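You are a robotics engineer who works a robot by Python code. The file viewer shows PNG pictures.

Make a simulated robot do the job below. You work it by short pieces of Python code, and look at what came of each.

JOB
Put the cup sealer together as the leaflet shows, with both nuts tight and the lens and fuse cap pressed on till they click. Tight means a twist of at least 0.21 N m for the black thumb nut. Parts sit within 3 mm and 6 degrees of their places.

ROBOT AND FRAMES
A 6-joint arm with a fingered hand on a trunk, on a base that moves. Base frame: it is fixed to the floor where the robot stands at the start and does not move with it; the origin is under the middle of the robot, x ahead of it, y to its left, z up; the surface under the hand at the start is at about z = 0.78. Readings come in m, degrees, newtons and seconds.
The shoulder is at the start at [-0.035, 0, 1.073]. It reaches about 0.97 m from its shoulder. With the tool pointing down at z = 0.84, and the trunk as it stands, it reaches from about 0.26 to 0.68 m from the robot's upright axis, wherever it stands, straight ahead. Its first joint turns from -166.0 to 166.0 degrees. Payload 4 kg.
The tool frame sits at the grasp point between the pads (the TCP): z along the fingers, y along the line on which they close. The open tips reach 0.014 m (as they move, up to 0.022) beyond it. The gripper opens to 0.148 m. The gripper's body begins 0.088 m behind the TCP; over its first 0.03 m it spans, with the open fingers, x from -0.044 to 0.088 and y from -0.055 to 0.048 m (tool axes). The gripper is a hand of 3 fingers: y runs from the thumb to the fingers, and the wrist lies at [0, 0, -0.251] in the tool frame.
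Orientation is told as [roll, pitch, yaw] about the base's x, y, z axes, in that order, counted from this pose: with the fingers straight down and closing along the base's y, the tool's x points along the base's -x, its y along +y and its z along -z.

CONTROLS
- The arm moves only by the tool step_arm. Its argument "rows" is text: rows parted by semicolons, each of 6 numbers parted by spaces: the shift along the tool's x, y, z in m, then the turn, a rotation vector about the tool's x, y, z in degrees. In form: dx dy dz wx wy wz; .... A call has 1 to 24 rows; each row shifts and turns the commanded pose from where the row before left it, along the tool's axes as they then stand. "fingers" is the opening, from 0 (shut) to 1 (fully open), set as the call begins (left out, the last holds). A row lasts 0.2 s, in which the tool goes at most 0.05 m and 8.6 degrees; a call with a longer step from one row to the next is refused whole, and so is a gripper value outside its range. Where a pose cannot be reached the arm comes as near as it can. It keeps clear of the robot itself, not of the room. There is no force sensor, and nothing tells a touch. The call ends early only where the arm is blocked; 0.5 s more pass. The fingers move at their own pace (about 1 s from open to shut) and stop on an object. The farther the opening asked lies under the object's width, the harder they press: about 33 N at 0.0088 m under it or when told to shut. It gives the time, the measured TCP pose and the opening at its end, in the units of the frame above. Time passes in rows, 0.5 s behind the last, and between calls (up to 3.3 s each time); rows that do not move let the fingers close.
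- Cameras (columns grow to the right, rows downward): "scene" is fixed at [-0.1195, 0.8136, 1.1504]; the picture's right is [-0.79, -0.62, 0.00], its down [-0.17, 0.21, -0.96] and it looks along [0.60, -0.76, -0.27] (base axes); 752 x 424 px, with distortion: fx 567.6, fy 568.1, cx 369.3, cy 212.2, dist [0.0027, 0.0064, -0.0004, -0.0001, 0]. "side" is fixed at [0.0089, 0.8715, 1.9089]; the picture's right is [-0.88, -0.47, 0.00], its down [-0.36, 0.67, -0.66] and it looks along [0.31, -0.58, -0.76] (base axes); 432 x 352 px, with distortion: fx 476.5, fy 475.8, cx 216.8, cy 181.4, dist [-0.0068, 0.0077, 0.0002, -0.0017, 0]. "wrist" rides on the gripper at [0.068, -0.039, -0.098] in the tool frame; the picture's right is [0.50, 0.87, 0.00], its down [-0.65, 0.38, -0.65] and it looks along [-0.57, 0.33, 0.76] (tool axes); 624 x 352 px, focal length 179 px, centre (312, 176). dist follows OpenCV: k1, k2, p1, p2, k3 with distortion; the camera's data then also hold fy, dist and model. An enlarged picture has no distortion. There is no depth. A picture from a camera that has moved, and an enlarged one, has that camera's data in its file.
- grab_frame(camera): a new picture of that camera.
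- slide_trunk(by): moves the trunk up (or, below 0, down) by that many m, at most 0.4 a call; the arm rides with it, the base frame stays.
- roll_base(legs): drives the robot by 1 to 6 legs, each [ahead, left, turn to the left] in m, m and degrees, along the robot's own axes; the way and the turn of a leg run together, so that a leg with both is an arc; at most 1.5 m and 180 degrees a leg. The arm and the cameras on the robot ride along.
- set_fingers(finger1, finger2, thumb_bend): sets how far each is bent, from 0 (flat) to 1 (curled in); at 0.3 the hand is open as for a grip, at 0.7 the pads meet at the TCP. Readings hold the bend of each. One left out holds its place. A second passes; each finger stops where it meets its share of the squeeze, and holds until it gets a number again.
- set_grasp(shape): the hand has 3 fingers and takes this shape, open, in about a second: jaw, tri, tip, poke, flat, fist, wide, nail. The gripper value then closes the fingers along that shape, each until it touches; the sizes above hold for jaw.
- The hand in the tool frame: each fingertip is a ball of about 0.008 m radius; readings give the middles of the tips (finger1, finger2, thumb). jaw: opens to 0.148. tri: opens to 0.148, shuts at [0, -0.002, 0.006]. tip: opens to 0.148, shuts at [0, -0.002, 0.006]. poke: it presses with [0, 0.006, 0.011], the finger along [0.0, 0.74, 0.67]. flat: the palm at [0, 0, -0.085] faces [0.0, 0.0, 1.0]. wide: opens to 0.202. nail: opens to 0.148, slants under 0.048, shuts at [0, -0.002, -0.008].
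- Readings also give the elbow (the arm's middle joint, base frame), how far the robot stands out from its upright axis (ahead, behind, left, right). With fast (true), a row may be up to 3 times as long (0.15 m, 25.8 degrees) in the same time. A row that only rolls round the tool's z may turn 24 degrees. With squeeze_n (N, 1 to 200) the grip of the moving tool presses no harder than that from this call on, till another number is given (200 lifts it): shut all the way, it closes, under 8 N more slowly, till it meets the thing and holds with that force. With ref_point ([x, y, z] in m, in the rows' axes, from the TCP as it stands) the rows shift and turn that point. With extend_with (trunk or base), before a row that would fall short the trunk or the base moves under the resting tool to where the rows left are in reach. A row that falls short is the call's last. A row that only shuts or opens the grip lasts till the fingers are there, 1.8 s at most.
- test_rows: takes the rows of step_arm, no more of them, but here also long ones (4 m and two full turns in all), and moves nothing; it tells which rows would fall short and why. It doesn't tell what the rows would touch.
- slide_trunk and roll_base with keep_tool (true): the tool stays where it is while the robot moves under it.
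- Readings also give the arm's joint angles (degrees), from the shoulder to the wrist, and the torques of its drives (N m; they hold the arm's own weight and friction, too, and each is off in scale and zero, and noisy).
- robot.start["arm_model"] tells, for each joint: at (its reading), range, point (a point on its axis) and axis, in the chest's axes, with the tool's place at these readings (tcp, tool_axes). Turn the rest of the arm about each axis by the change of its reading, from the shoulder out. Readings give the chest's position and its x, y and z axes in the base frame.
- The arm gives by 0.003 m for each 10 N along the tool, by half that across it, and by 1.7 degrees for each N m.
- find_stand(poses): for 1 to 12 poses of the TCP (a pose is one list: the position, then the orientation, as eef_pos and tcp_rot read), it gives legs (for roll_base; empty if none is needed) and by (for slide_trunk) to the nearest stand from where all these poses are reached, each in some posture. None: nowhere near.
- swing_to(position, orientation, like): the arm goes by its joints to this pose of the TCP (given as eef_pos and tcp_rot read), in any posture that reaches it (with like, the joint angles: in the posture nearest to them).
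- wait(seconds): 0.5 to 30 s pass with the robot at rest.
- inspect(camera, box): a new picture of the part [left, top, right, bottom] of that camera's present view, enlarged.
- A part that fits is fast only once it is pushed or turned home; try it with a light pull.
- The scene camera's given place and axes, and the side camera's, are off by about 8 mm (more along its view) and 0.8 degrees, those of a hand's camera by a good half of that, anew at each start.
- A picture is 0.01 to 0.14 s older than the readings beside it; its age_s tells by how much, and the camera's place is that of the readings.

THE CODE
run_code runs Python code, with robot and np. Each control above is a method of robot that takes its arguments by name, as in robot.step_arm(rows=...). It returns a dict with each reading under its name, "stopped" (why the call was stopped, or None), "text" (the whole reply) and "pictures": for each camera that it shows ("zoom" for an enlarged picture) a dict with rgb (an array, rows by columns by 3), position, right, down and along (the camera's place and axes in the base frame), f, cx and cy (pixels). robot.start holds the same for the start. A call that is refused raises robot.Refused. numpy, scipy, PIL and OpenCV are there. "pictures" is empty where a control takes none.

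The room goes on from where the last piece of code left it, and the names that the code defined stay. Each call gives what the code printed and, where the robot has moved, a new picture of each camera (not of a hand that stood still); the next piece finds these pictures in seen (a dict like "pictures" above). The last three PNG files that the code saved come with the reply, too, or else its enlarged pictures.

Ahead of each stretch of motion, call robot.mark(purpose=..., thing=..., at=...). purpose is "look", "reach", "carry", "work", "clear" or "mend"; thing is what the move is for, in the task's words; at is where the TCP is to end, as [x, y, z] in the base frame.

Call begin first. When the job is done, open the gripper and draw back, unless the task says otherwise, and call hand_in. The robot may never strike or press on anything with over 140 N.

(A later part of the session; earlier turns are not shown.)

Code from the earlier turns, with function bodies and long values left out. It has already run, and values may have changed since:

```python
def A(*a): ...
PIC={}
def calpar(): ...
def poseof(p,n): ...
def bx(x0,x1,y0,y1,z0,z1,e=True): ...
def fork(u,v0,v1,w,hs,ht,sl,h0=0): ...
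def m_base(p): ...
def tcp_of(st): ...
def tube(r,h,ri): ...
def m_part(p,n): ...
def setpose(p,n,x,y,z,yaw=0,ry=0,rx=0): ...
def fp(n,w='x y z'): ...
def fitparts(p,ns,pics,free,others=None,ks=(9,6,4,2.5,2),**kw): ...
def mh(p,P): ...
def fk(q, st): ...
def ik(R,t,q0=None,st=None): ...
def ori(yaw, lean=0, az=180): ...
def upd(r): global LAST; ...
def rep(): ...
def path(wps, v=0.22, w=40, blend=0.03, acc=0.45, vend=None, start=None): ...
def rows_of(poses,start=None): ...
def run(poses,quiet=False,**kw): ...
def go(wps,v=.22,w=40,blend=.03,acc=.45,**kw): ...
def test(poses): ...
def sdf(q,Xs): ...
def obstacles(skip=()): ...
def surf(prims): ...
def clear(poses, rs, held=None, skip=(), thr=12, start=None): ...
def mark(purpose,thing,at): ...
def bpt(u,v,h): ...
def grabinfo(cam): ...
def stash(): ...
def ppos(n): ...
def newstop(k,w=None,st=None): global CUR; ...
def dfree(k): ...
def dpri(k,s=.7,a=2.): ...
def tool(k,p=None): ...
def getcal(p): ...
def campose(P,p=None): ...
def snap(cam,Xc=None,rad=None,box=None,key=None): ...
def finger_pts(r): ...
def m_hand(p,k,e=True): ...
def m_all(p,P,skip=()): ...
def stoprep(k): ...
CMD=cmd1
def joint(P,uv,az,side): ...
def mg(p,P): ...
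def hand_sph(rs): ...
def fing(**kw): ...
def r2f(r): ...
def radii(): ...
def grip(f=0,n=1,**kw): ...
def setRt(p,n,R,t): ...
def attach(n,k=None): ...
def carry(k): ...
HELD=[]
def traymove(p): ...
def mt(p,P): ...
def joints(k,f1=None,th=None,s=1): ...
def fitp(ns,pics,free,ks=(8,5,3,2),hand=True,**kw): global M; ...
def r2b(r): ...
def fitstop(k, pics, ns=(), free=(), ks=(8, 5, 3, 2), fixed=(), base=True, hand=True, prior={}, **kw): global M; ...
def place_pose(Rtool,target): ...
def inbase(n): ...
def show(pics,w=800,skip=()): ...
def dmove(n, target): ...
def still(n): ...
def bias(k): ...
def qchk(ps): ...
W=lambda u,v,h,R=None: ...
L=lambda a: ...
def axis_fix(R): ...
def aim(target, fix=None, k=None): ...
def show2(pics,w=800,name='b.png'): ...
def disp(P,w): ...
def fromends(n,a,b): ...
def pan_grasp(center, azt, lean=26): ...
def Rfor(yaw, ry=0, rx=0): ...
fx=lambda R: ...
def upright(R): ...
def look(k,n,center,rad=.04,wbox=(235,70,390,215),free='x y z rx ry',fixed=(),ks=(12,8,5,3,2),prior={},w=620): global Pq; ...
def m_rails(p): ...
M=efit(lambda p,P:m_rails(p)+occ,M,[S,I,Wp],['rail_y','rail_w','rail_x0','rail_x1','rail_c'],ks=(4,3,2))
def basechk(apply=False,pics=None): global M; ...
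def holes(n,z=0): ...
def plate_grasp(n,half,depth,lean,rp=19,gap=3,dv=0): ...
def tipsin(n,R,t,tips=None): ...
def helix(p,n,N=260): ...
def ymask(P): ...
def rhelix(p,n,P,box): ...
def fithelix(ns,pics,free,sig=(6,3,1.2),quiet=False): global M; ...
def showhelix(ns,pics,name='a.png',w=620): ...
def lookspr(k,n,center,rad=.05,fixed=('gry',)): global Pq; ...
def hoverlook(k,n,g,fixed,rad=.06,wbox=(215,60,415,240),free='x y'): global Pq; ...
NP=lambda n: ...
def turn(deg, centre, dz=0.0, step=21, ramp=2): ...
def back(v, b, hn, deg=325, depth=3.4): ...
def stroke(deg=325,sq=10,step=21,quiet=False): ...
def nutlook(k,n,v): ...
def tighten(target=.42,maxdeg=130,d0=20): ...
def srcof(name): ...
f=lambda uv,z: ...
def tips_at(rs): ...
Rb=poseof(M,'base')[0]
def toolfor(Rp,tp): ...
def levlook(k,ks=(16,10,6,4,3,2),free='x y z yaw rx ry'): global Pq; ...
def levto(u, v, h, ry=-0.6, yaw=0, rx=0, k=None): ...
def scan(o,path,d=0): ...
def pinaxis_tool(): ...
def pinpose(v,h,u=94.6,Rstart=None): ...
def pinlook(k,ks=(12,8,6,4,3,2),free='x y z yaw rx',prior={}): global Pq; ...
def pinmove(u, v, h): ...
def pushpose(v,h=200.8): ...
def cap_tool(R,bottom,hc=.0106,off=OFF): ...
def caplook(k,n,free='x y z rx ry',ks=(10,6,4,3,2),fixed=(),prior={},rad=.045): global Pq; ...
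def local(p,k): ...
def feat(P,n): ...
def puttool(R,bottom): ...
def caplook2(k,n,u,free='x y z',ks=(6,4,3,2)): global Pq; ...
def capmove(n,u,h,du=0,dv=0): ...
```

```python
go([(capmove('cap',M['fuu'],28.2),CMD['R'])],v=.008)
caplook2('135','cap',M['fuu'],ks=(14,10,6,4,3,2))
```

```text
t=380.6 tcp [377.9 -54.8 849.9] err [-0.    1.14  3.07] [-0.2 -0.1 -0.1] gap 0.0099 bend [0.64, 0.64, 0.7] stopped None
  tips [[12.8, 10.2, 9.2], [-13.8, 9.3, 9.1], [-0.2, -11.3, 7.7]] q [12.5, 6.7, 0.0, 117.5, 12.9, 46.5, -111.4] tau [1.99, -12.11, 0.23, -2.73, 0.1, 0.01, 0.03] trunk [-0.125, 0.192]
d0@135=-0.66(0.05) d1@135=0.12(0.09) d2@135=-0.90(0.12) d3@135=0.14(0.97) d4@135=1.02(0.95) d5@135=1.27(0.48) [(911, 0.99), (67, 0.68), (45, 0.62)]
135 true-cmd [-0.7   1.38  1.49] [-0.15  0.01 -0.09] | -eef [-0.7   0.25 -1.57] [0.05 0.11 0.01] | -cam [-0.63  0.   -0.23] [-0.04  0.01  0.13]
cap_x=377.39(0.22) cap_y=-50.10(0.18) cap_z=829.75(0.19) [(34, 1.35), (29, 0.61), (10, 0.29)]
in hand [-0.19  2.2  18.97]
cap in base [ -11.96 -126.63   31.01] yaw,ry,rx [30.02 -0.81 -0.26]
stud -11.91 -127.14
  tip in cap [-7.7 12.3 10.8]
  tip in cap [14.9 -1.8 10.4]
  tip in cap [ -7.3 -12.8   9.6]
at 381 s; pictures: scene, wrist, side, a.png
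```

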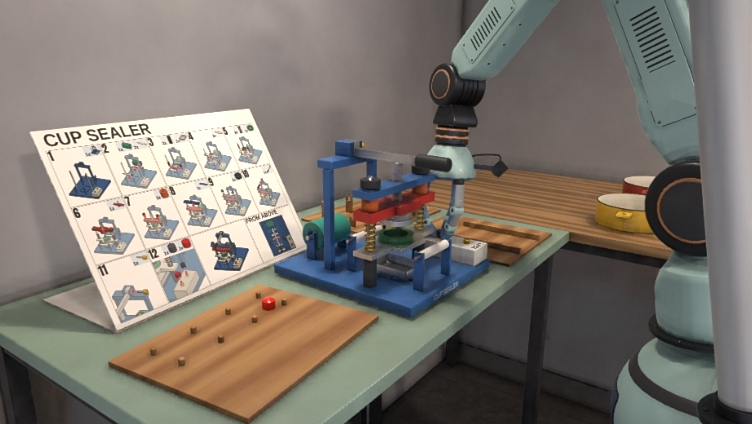

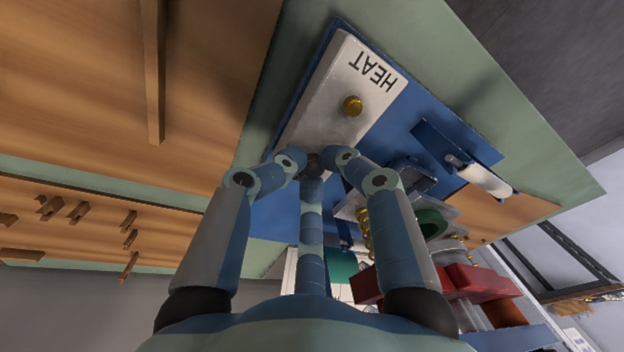

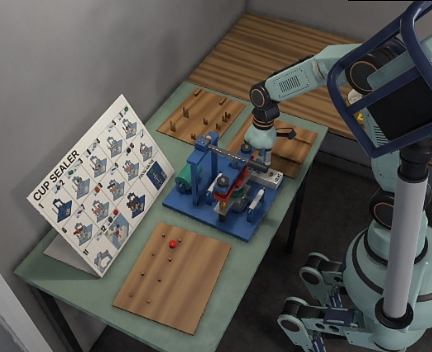

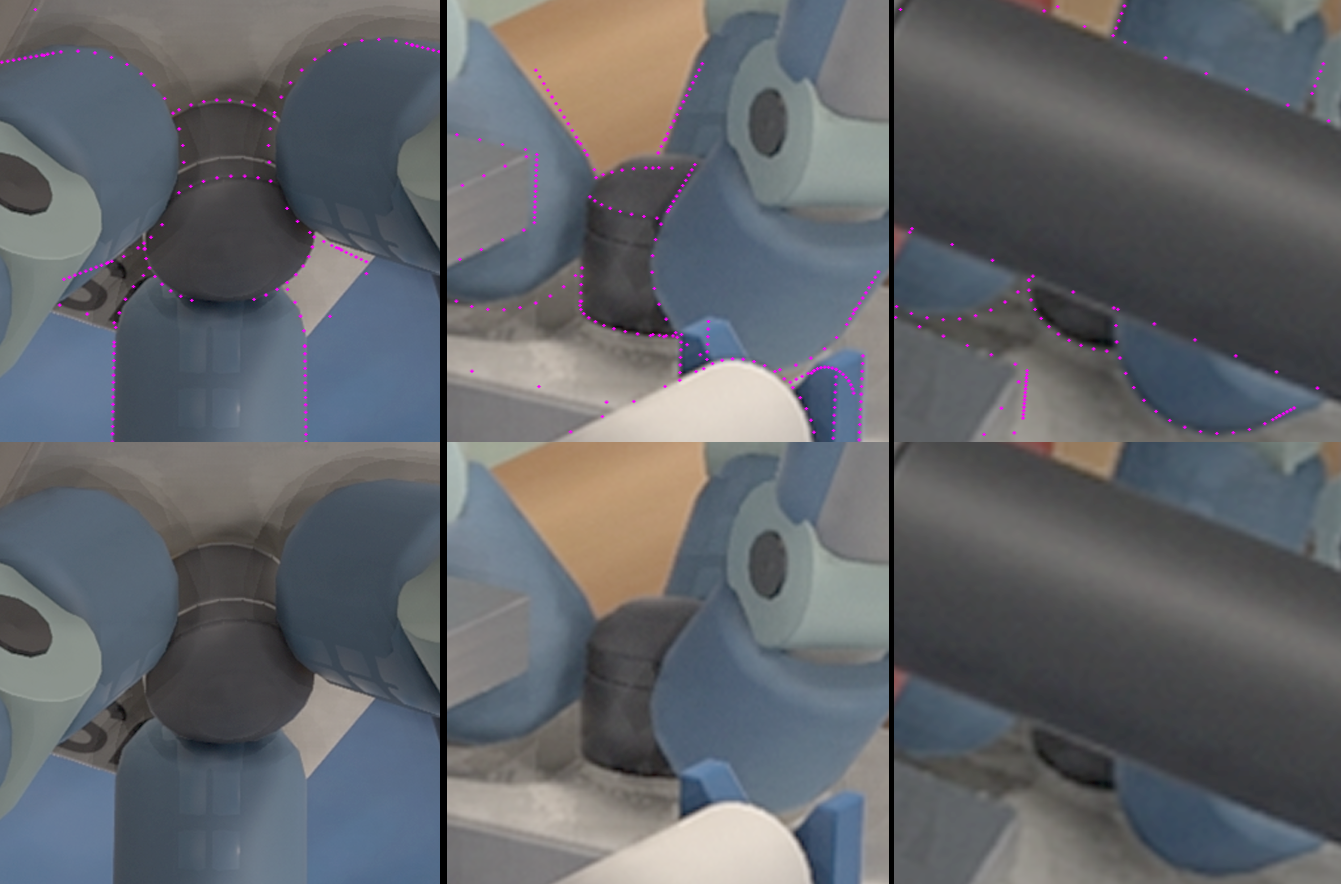

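```python
b=bias('134');Rcp=CMD['R'].copy()
def presspose(u,h_tip,R): 
    # closed tips' middle at height h_tip, on the tool's axis through the dome's centre
    c=bpt(u,M['sv'],31.8);ax=-R[:,2];s=(h_tip-31.8)*1e-3/ax[2];return c+ax*s-R@A(0,0,.006)
up=presspose(M['fuu'],31+15+10.5,Rcp);dn=presspose(M['fuu'],45,Rcp)
print(((up-bpt(0,0,0))@Rb*1e3).round(1),((CMD['t']+b-bpt(0,0,0))@Rb*1e3).round(1))
HELD.clear()
clear([(up,Rcp)],20,thr=9,start=(tool('135')[1],Rcp));clear([(dn,Rcp)],8,thr=9,start=(up,Rcp))
fing(finger1=r2b(20),finger2=r2b(20),thumb_bend=r2b(17))
go([(CMD['t']+A(0,-.0003,.011),Rcp),(up-b,Rcp)],v=.04,blend=.003)
caplook2('136','cap',M['fuu'],free='x y z rx ry',ks=(6,4,2.5,2))
```

```text
[ -11.9 -130.9   62.5] [ -12.5 -131.5   48.2]
rows 1 near: ['cap/pad30 3.6 @0.5', 'blu/palm-95 5.5 @0.5', 'base87/pad270 6.3 @0.5']
rows 1 near: ['cap/pad30 -9.2 @1.0', 'base89/pad150 -1.7 @1.0', 'base87/pad270 2.5 @1.0', 'blu/palm-95 4.0 @1.0']
t=381.8 tcp [378.3 -53.3 848.1] err [0.4  2.64 1.27] [-0.2 -0.  -0.1] gap 0.0189 bend [0.64, 0.64, 0.65] stopped None
  tips [[12.5, 11.4, 10.0], [-14.7, 9.2, 9.1], [-0.1, -20.4, 7.2]] q [12.4, 6.7, 0.0, 117.5, 12.7, 46.4, -111.2] tau [2.42, -12.51, 0.53, -2.87, -0.08, -0.16, -0.01] trunk [-0.125, 0.192]
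t=382.7 tcp [378.6 -52.7 860.9] err [ 0.14  2.62 -0.14] [-0.2 -0.  -0.1] gap 0.0198 bend [0.62, 0.62, 0.65] stopped None
  tips [[17.4, 11.7, 8.7], [-18.3, 10.7, 8.9], [-0.3, -18.5, 7.6]] q [12.5, 5.6, 0.0, 116.7, 12.4, 48.3, -110.8] tau [2.61, -14.45, 0.21, -4.51, 0.29, 0.17, -0.05] trunk [-0.125, 0.192]
d0@136=-0.45(0.06) d1@136=-0.88(0.09) d2@136=-0.78(0.12) d3@136=-0.17(1.06) d4@136=-0.44(0.91) d5@136=0.83(0.47) [(997, 1.05), (69, 1.0), (41, 0.41)]
136 true-cmd [-0.89  1.   -1.16] [-0.2   0.04 -0.08] | -eef [-1.02 -1.62 -1.02] [0.   0.04 0.02] | -cam [ 0.13 -0.13 -0.55] [-0.02 -0.09  0.08]
cap_x=377.58(0.17) cap_y=-50.15(0.19) cap_z=829.83(0.16) cap_rx=-1.21(1.10) cap_ry=-1.08(1.05) [(88, 0.63), (61, 0.46), (18, 0.3)]
cap in base [ -11.76 -126.68   31.09] yaw,ry,rx [30.02 -1.08 -1.21]
stud -11.91 -127.14
  tip in cap [-10.4  15.6  23.3]
  tip in cap [20.  -3.1 22. ]
  tip in cap [-10.2 -19.3  20.1]
at 383 s; pictures: scene, wrist, side, a.png
```

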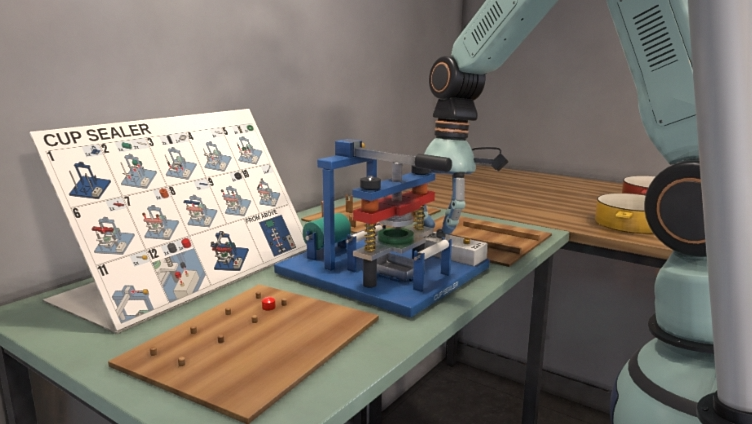

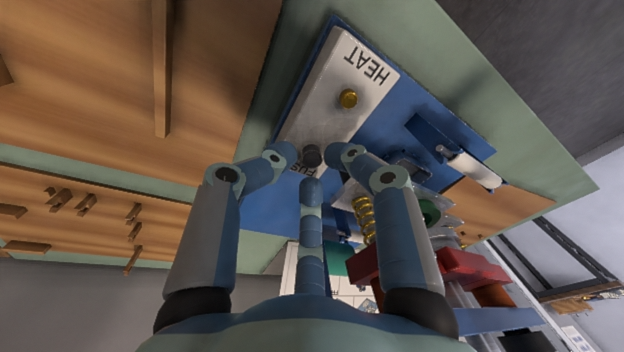

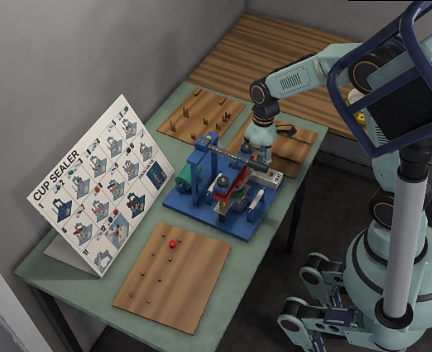

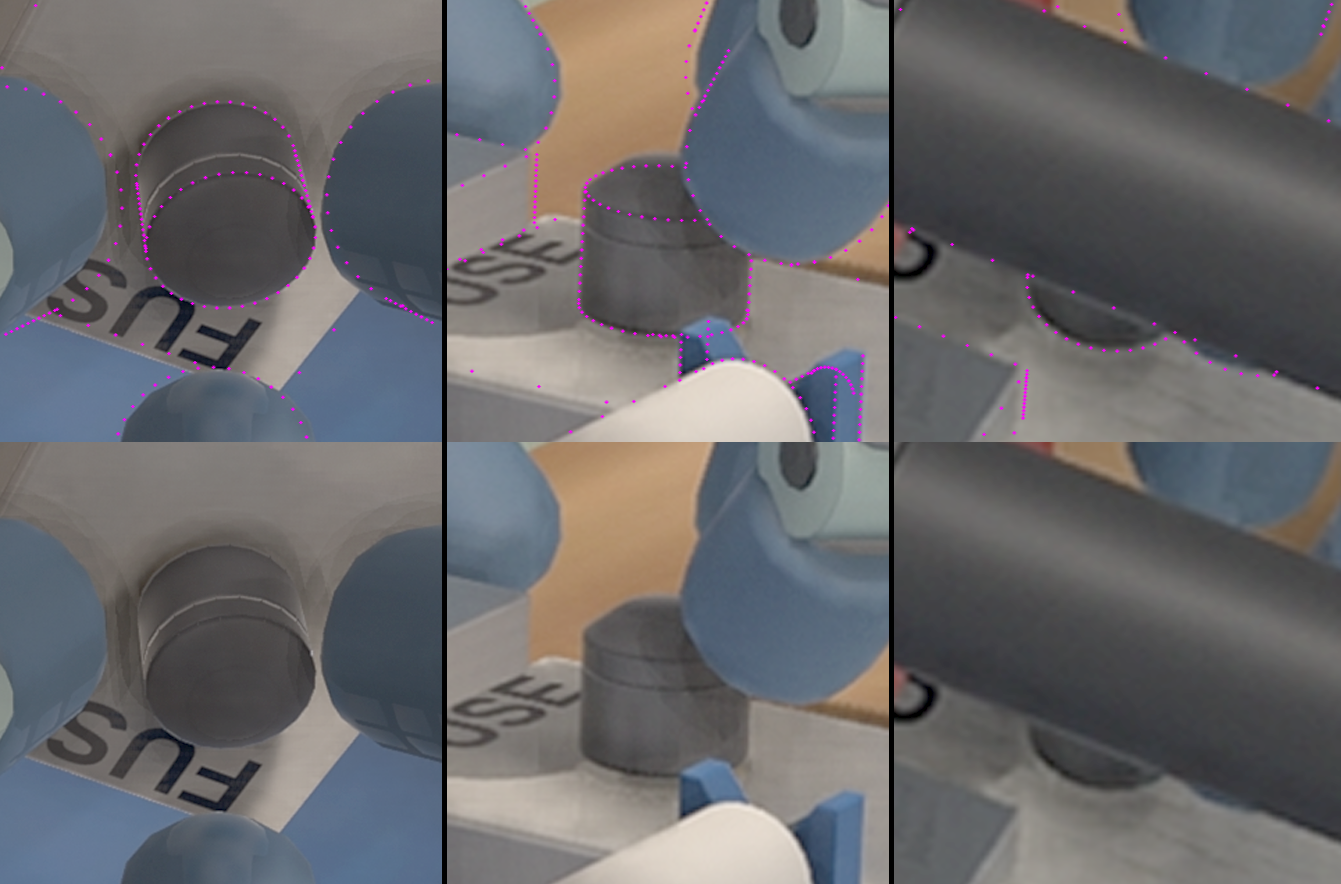

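```python
b=bias('136');b[2]=-.0005
up=presspose(M['fuu'],57.5,Rcp)-b;dn=presspose(M['fuu'],46.5,Rcp)-b
mark('work','fuse cap',dn)
ps=[(up,Rcp)]*3+path([(dn,Rcp)],v=.012,start=(up,Rcp))
run(ps,fingers=0,squeeze_n=15)
caplook2('137','cap',M['fuu'],free='x y z',ks=(10,6,4,2.5,2))
```

```text
t=384.5 tcp [379.1 -52.5 860.9] err [0.76 1.65 9.21] [ 0.  -0.2 -0.2] gap 0.0001 bend [0.7, 0.7, 0.7] stopped None
  tips [[6.0, 4.2, 5.7], [-6.3, 3.4, 7.9], [0.1, -5.6, 5.6]] q [12.6, 5.7, 0.0, 116.6, 12.9, 48.1, -111.2] tau [2.84, -4.6, 0.54, 0.98, -0.43, -0.72, -0.03] trunk [-0.125, 0.192]
d0@137=0.00(0.06) d1@137=-0.58(0.09) d2@137=-0.23(0.12) d3@137=0.07(1.08) d4@137=0.33(0.96) d5@137=0.47(0.50) [(1007, 1.0), (43, 0.71), (22, 0.77)]
137 true-cmd [-0.18  0.12  8.08] [-0.   -0.19 -0.1 ] | -eef [-0.94 -1.53 -1.13] [-0.    0.01  0.1 ] | -cam [0.95 0.37 0.68] [ 0.01  0.03 -0.05]
cap_x=377.57(0.21) cap_y=-49.90(0.29) cap_z=829.95(0.19) [(19, 0.82), (62, 0.49), (18, 0.44)]
cap in base [ -11.77 -126.42   31.21] yaw,ry,rx [30.02 -1.08 -1.21]
stud -11.91 -127.14
  tip in cap [-3.8  2.8 24.8]
  tip in cap [ 6.5 -3.8 22.2]
  tip in cap [-3.6 -8.5 23.5]
at 385 s; pictures: scene, wrist, side, a.png
```

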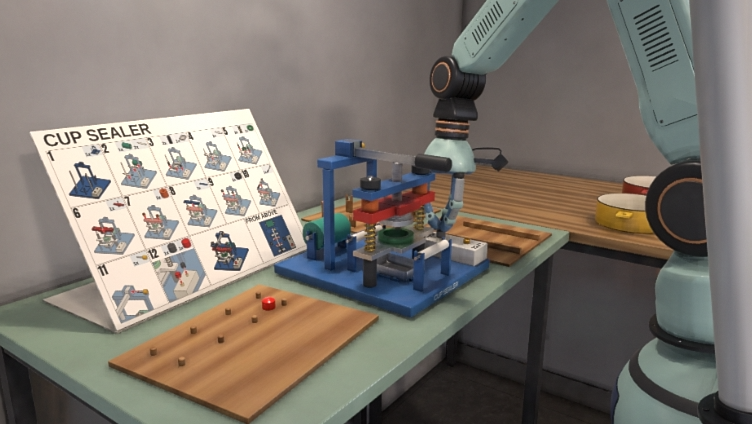

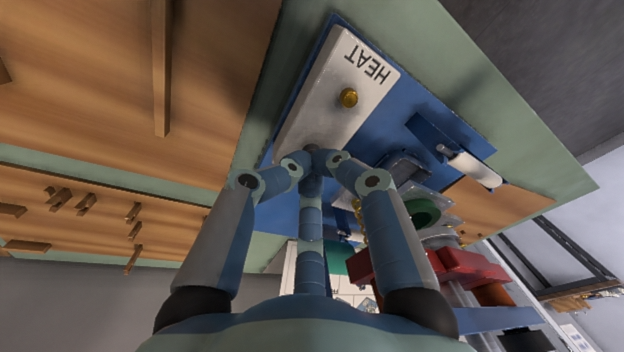

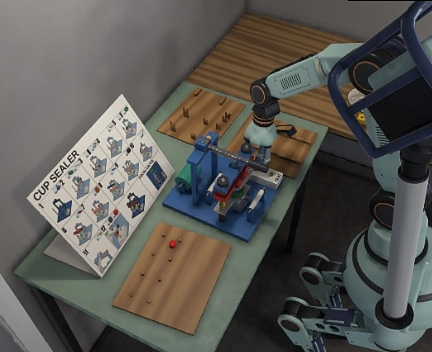

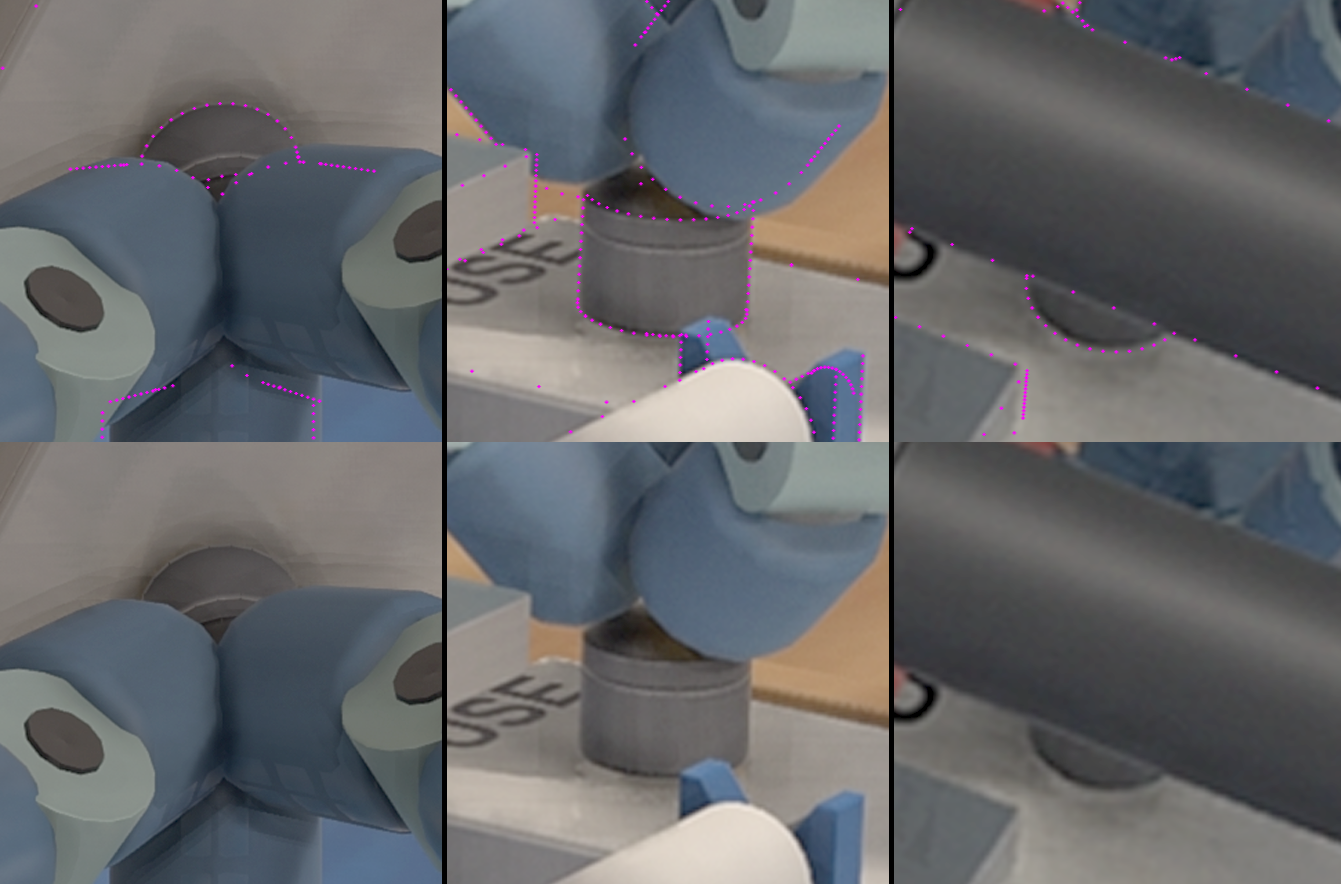

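```python
ref137=PIC['sc137']
go([(CMD['t']+A(0,.0005,-.0065),Rcp)],v=.008)
caplook2('138','cap',M['fuu'],free='x y z',ks=(10,6,4,2.5,2))
```

```text
t=385.7 tcp [378.4 -52.4 860.2] err [ 0.06  1.25 15.01] [ 0.2 -0.4 -0.2] gap 0.0001 bend [0.7, 0.7, 0.7] stopped None
  tips [[6.0, 4.2, 5.7], [-6.3, 4.3, 6.8], [0.1, -5.6, 5.6]] q [12.6, 5.8, 0.0, 116.7, 13.1, 47.9, -111.4] tau [2.75, 0.38, 0.36, 3.97, -0.75, -0.95, -0.06] trunk [-0.125, 0.192]
d0@138=-0.18(0.06) d1@138=-0.71(0.09) d2@138=-0.18(0.13) d3@138=-0.09(1.07) d4@138=-0.25(0.96) d5@138=1.25(0.49) [(998, 1.04), (44, 0.9), (15, 0.46)]
138 true-cmd [-0.07  0.33 13.85] [ 0.21 -0.39 -0.1 ] | -eef [-0.13 -0.92 -1.15] [0.01 0.01 0.1 ] | -cam [-0.24 -0.5   0.79] [-0.02 -0.04  0.05]
cap_x=377.61(0.21) cap_y=-49.93(0.29) cap_z=829.88(0.19) [(19, 1.05), (60, 0.41), (18, 0.47)]
cap in base [ -11.74 -126.46   31.15] yaw,ry,rx [30.02 -1.08 -1.21]
stud -11.91 -127.14
  tip in cap [-3.4  3.4 24.1]
  tip in cap [ 7.4 -2.5 22.8]
  tip in cap [-3.2 -7.9 22.8]
at 386 s; pictures: scene, wrist, side, a.png
```

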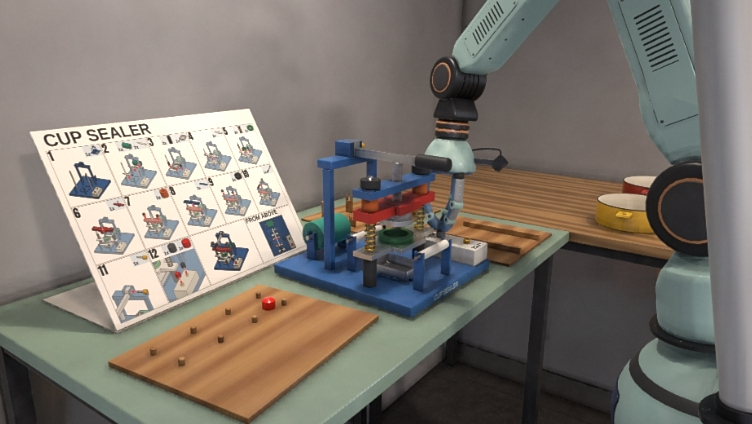

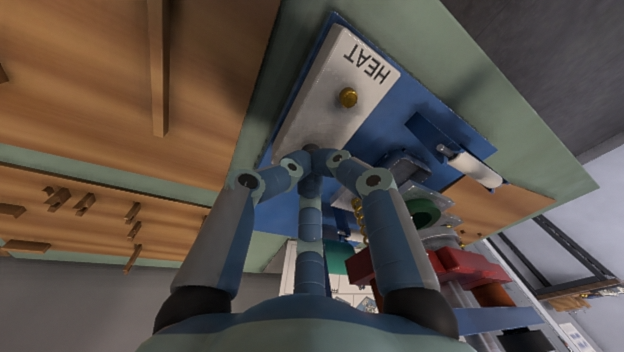

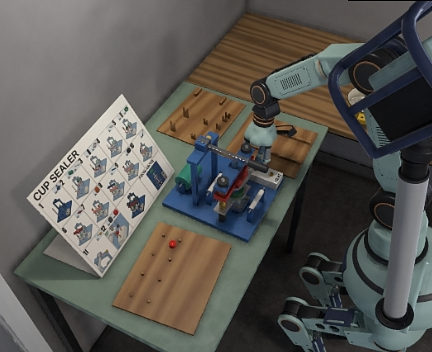

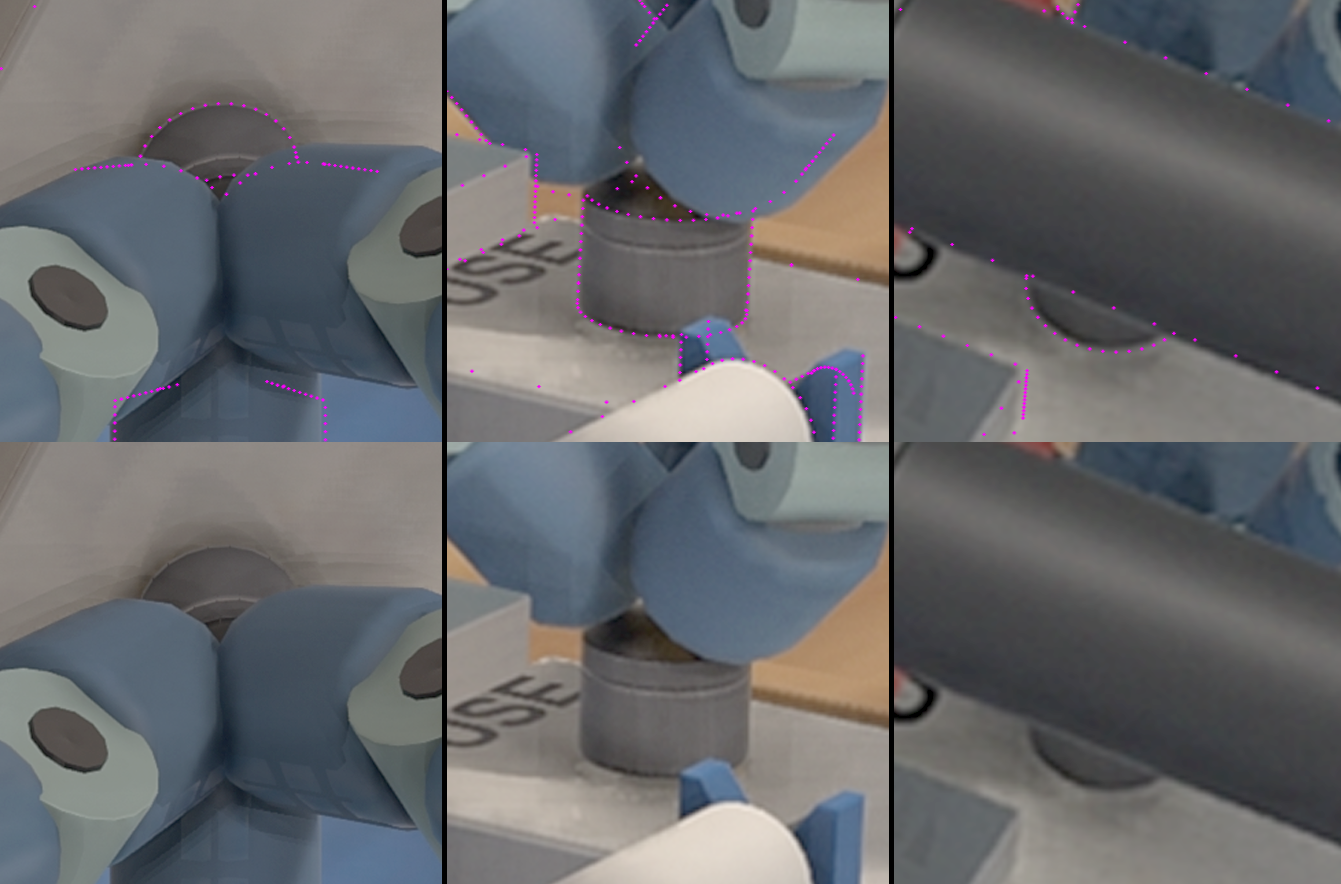

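```python
b=A(-.0007,.0007,-.0004)
go([(presspose(M['fuu'],57,Rcp)-b,Rcp)],v=.03,quiet=True)
gt=cap_tool(Rcp,bpt(M['fuu'],M['sv']+.3,29.6),.0128,off=.0012)
clear([(gt,Rcp)],19.5,thr=8,start=(CMD['t']+b,Rcp))
run([(CMD['t'].copy(),Rcp)]+path([(gt-b,Rcp)],v=.04),fingers=r2f(19.5))
grip(0,squeeze_n=8)
caplook2('139','cap',M['fuu'],free='x y z',ks=(6,4,2.5,2))
```

```text
rows 1 near: ['base87/pad270 -1.4 @1.0', 'cap/pad30 2.0 @1.0', 'blu/palm-95 3.2 @1.0', 'base89/pad150 7.4 @1.0']
t=388.5 tcp [377.6 -50.9 846.9] err [-0.55  2.03 -0.45] [-0.1  0.1  0. ] gap 0.0225 bend [0.64, 0.64, 0.64] stopped None
  tips [[17.5, 9.5, 6.4], [-16.6, 10.3, 6.0], [0.1, -19.6, 6.1]] q [12.1, 6.8, 0.0, 117.6, 12.8, 46.2, -111.0] tau [2.56, -13.64, 0.35, -4.03, 0.32, -0.05, -0.1] trunk [-0.125, 0.192]
t=389.6 tcp [377.3 -51.  846.1] err [-0.85  1.93 -1.25] [-0.1  0.1  0. ] gap 0.013 bend [0.66, 0.66, 0.66] stopped None
  tips [[12.9, 6.7, 5.8], [-12.9, 7.6, 6.4], [-0.2, -13.5, 5.0]] q [12.1, 6.9, 0.0, 117.6, 12.9, 46.1, -111.1] tau [3.12, -15.06, 0.06, -4.71, 0.0, -0.06, -0.07] trunk [-0.125, 0.192]
d0@139=0.34(0.05) d1@139=-0.16(0.09) d2@139=-0.54(0.13) d3@139=0.21(1.06) d4@139=1.03(1.03) d5@139=0.28(0.48) [(821, 1.07), (61, 0.83), (47, 0.69)]
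139 true-cmd [-0.63  1.13 -2.02] [-0.13  0.17 -0.05] | -eef [ 0.21 -0.8  -0.77] [-0.03  0.07 -0.05] | -cam [ 0.47  0.48 -0.3 ] [0.06 0.05 0.09]
cap_x=377.45(0.23) cap_y=-50.00(0.20) cap_z=830.10(0.20) [(30, 1.09), (29, 0.57), (10, 0.37)]
cap in base [ -11.9  -126.53   31.36] yaw,ry,rx [30.02 -1.08 -1.21]
stud -11.91 -127.14
  tip in cap [-8.1 11.  10.7]
  tip in cap [14.6 -1.1  9.5]
  tip in cap [ -6.9 -12.9   8.5]
at 390 s; pictures: scene, wrist, side, a.png
```

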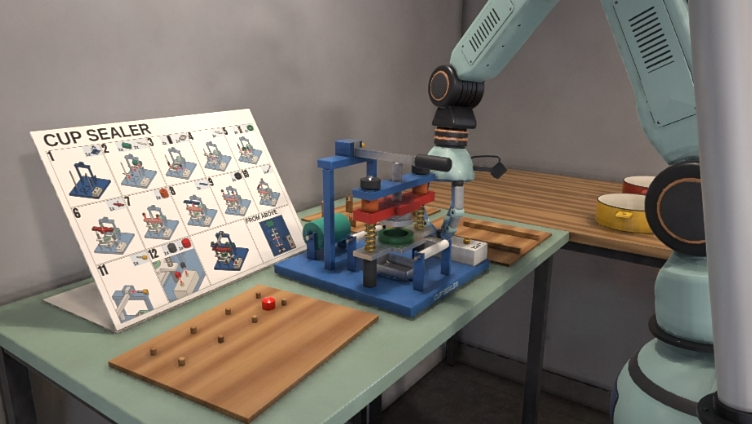

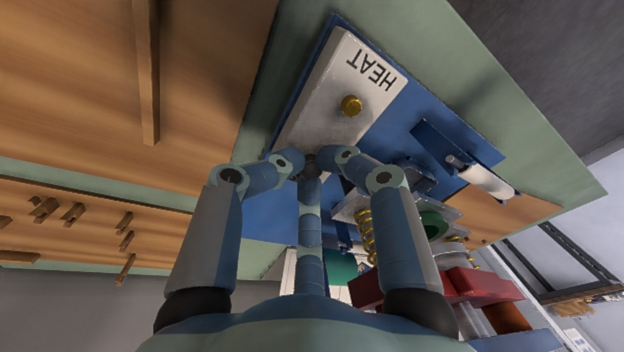

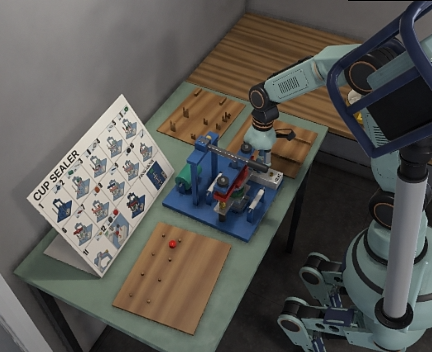

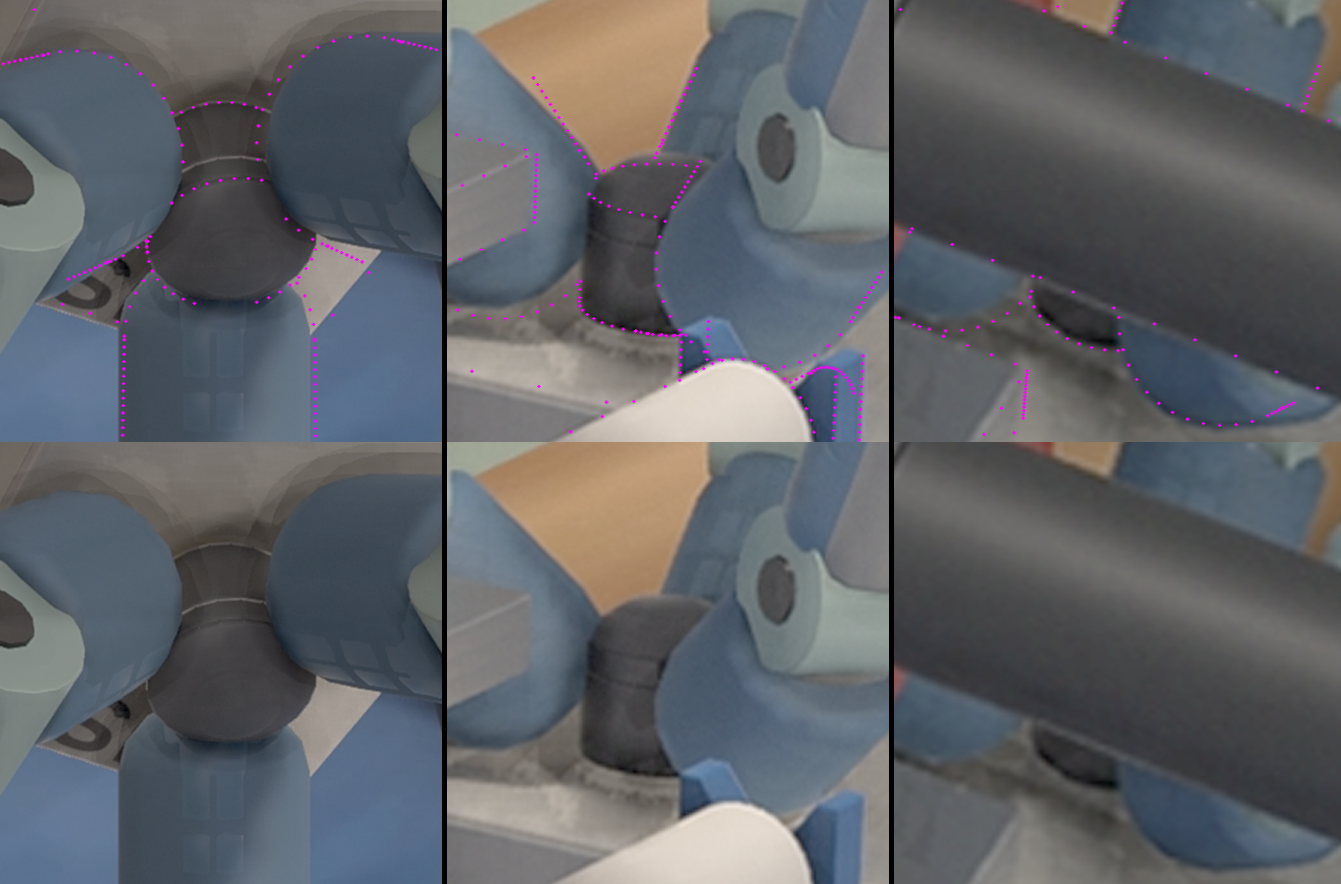

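```python
go([(CMD['t']+A(0,0,.002),Rcp)],v=.006)
caplook2('140','cap',M['fuu'],free='x y z',ks=(10,6,4,2.5,2))
```

```text
t=390.1 tcp [376.8 -51.1 847. ] err [-1.35  1.83 -2.35] [-0.1  0.1  0. ] gap 0.0121 bend [0.66, 0.66, 0.66] stopped None
  tips [[13.5, 7.2, 7.1], [-12.9, 7.6, 6.4], [-0.2, -13.5, 5.0]] q [12.1, 6.8, 0.0, 117.6, 12.8, 46.2, -111.0] tau [2.34, -16.39, 0.67, -5.08, 0.09, 0.03, 0.03] trunk [-0.125, 0.192]
d0@140=0.83(0.05) d1@140=-0.40(0.09) d2@140=-0.55(0.12) d3@140=-0.81(0.97) d4@140=0.84(0.95) d5@140=-0.44(0.47) [(867, 1.05), (67, 0.9), (47, 0.53)]
140 true-cmd [-0.82  0.93 -3.06] [-0.14  0.19 -0.05] | -eef [ 0.53 -0.91 -0.72] [-0.04  0.09 -0.05] | -cam [ 1.14  0.1  -0.38] [-0.06  0.01  0.  ]
cap_x=377.55(0.22) cap_y=-50.22(0.18) cap_z=829.96(0.19) [(33, 1.14), (28, 0.63), (10, 0.26)]
cap in base [ -11.8  -126.74   31.22] yaw,ry,rx [30.02 -1.08 -1.21]
stud -11.91 -127.14
  tip in cap [-8.6 12.  10.6]
  tip in cap [14.4 -0.9 10.6]
  tip in cap [ -7.2 -12.8   9.6]
at 390 s; pictures: scene, wrist, side, a.png
```

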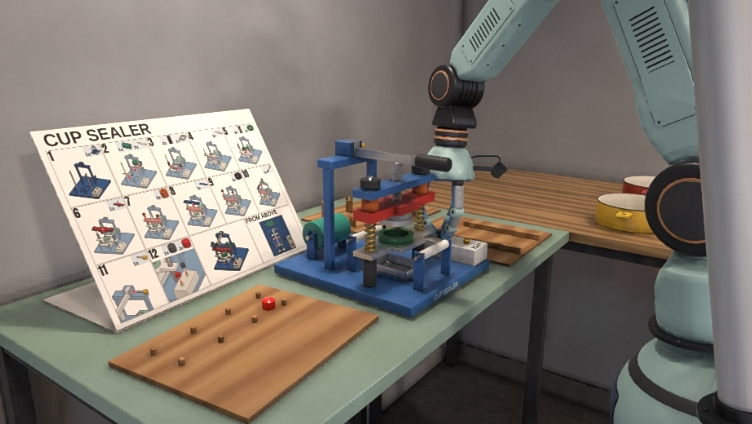

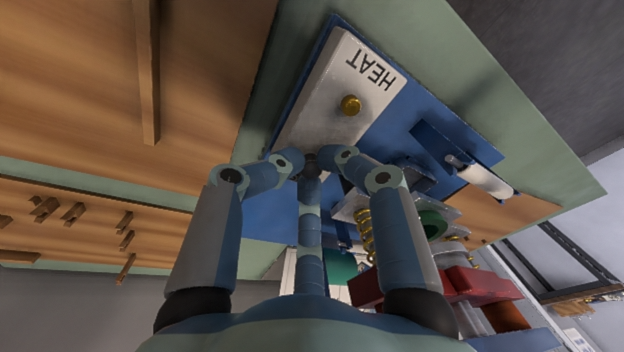

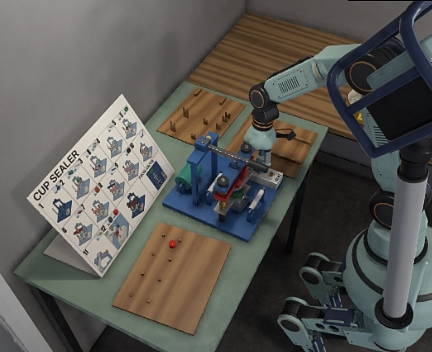

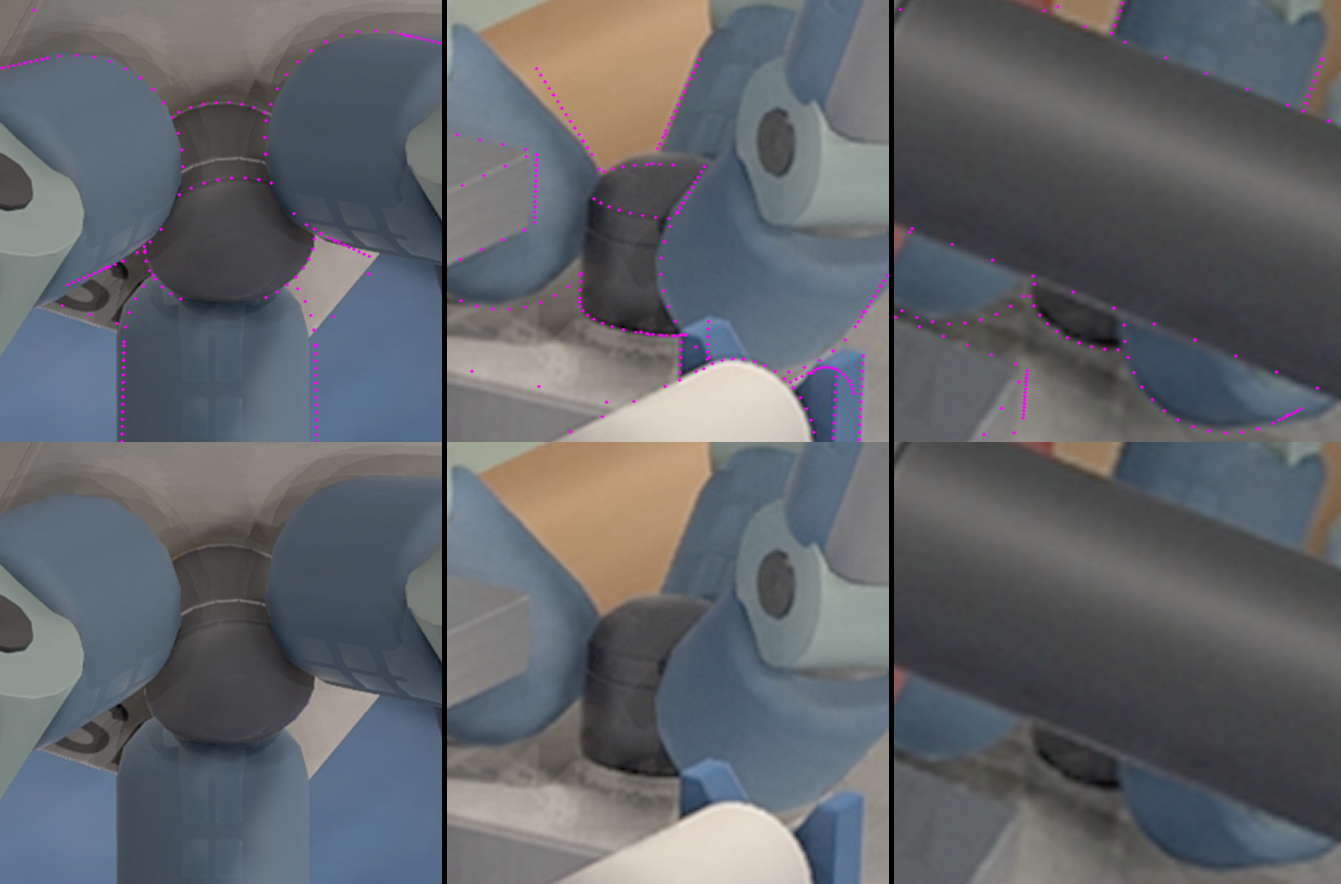

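```python
Rl_pick=ori(30);gl=ppos('lens')+A(0,0,.0112+.006)
t0=CMD['t'].copy()
ps=path([(t0+A(0,-.001,.018),Rcp,.05),(t0+A(0,-.025,.05),Rcp,.15),(A(.378,-.085,1.03),ori(8,4,270)),(A(.41,.08,1.065),ori(20)),(A(.462,.27,1.03),Rl_pick),(gl+A(0,0,.032),Rl_pick)],v=.25,acc=.5,blend=[.006,.02,.06,.06,.07])
clear(ps,21,thr=16);qchk(ps)
clear([(gl,Rl_pick)],21,thr=12,start=(gl+A(0,0,.03),Rl_pick))
pl=bpt(M['heu'],M['sv'],31.1+17.2);clear([(pl,Rl_pick)],21,thr=16,start=(pl+A(0,0,.1),Rl_pick));print(ik(Rl_pick,pl,q0=[8,10,0,110,0,50,-130]))
mark('clear','fuse cap',t0+A(0,-.025,.05))
grip(r2f(21),squeeze_n=10)
```

```text
rows 19 near: ['cap/pad30 3.9 @0.5', 'blu/palm-95 4.2 @0.5', 'base87/pad270 5.3 @0.5', 'nutB/palm-95 8.8 @1.0', 'base89/pad30 11.0 @0.5', 'red/knuckle150 12.6 @1.0', 'slB/palm-95 13.8 @0.5', 'gry/pad150 15.3 @0.5']
q min [ -32.   -5.   -0.   72.   -7.   48. -115.    0.] max [ 17.  30.  -0. 117.  13.  82. -86.   0.] max step [8. 5. 0. 6. 3. 7. 5. 0.]
rows 1 near: ['table/pad30 0.2 @1.0', 'lens/pad270 2.9 @1.0', 'peg1/pad270 7.7 @1.0']
rows 1 near: ['base87/pad30 1.2 @1.0', 'blu/knuckle150 6.7 @0.5', 'base88/pad270 7.5 @1.0', 'red/knuckle150 11.8 @0.5', 'slB/knuckle150 13.5 @0.5']
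(array([   8.8401,   -0.5283,   -0.    ,  127.9863,    2.7777,   40.8412, -130.7523]), np.float64(9.132032622582451e-06))
t=391.1 tcp [378.6 -52.3 848.3] err [ 0.45  0.63 -1.05] [-0.1 -0.  -0. ] gap 0.027 bend [0.63, 0.63, 0.63] stopped None
  tips [[17.9, 11.2, 5.9], [-18.7, 10.5, 6.2], [0.3, -21.4, 6.2]] q [12.1, 6.6, 0.0, 117.5, 12.8, 46.4, -110.9] tau [2.44, -14.53, 0.21, -4.25, 0.28, 0.07, -0.01] trunk [-0.125, 0.192]
at 391 s; pictures: scene, wrist, side
```

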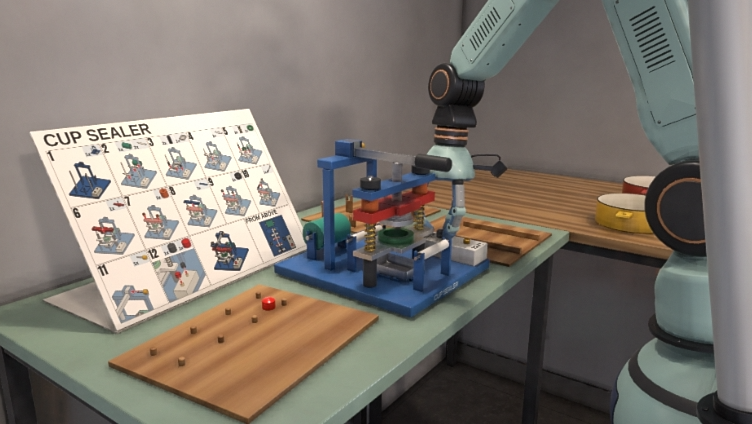

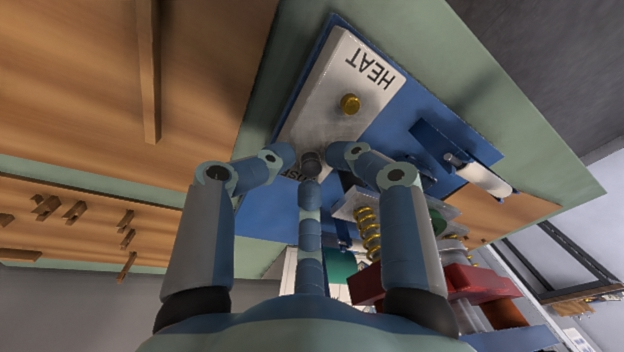

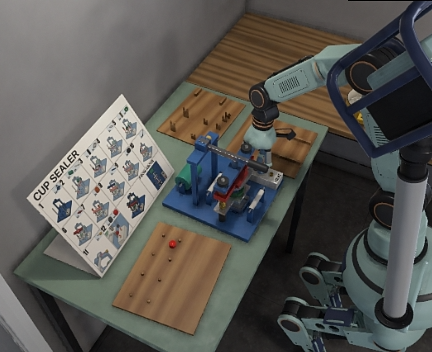

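```python
mark('reach','lens',gl)
run(ps)
hoverlook('141','lens',gl,[])
Pz=[snap('scene',bpt(-38,-127,40),.05,key='z5')]
fitp(['cap'],Pz,fp('cap','z'),ks=(4,3,2));inbase('cap')
```

```text
t=395.4 tcp [471.6 286.7 834.5] err [ 0.16  1.59 -1.16] [ 0.09  0.05 -0.1 ] gap 0.0267 bend [0.63, 0.63, 0.63] stopped None
  tips [[17.9, 11.2, 5.9], [-17.9, 11.4, 6.4], [0.3, -21.4, 6.2]] q [-31.1, 29.9, 0.0, 82.1, -7.2, 58.1, -85.4] tau [-0.5, -21.99, 0.45, -4.79, 0.12, -0.07, 0.01] trunk [-0.125, 0.192]
d0@141=0.28(0.18) d1@141=-0.57(0.16) d2@141=-0.60(0.22) d3@141=-0.43(1.97) d4@141=0.03(1.94) d5@141=0.25(1.93) lens_x=471.54(0.15) lens_y=285.26(0.15) [(120, 1.09), (141, 0.65), (155, 0.64)]
141 true-cmd [-0.07  0.47 -2.35] [-0.07  0.08 -0.11] | -eef [-0.23 -1.12 -1.19] [-0.16  0.03 -0.01] | -cam [ 0.8  -0.02 -0.01] [ 0.11 -0.03  0.04]
moved [0.1  0.14 0.  ] tcp-part [-0.17  0.32 46.85] [21.1, 21.2, 21.4]
cap_z=829.99(0.16) [(83, 0.54)]
cap in base [ -11.8  -126.74   31.25] yaw,ry,rx [30.02 -1.08 -1.21]
at 395 s; pictures: scene, wrist, side, a.png
```

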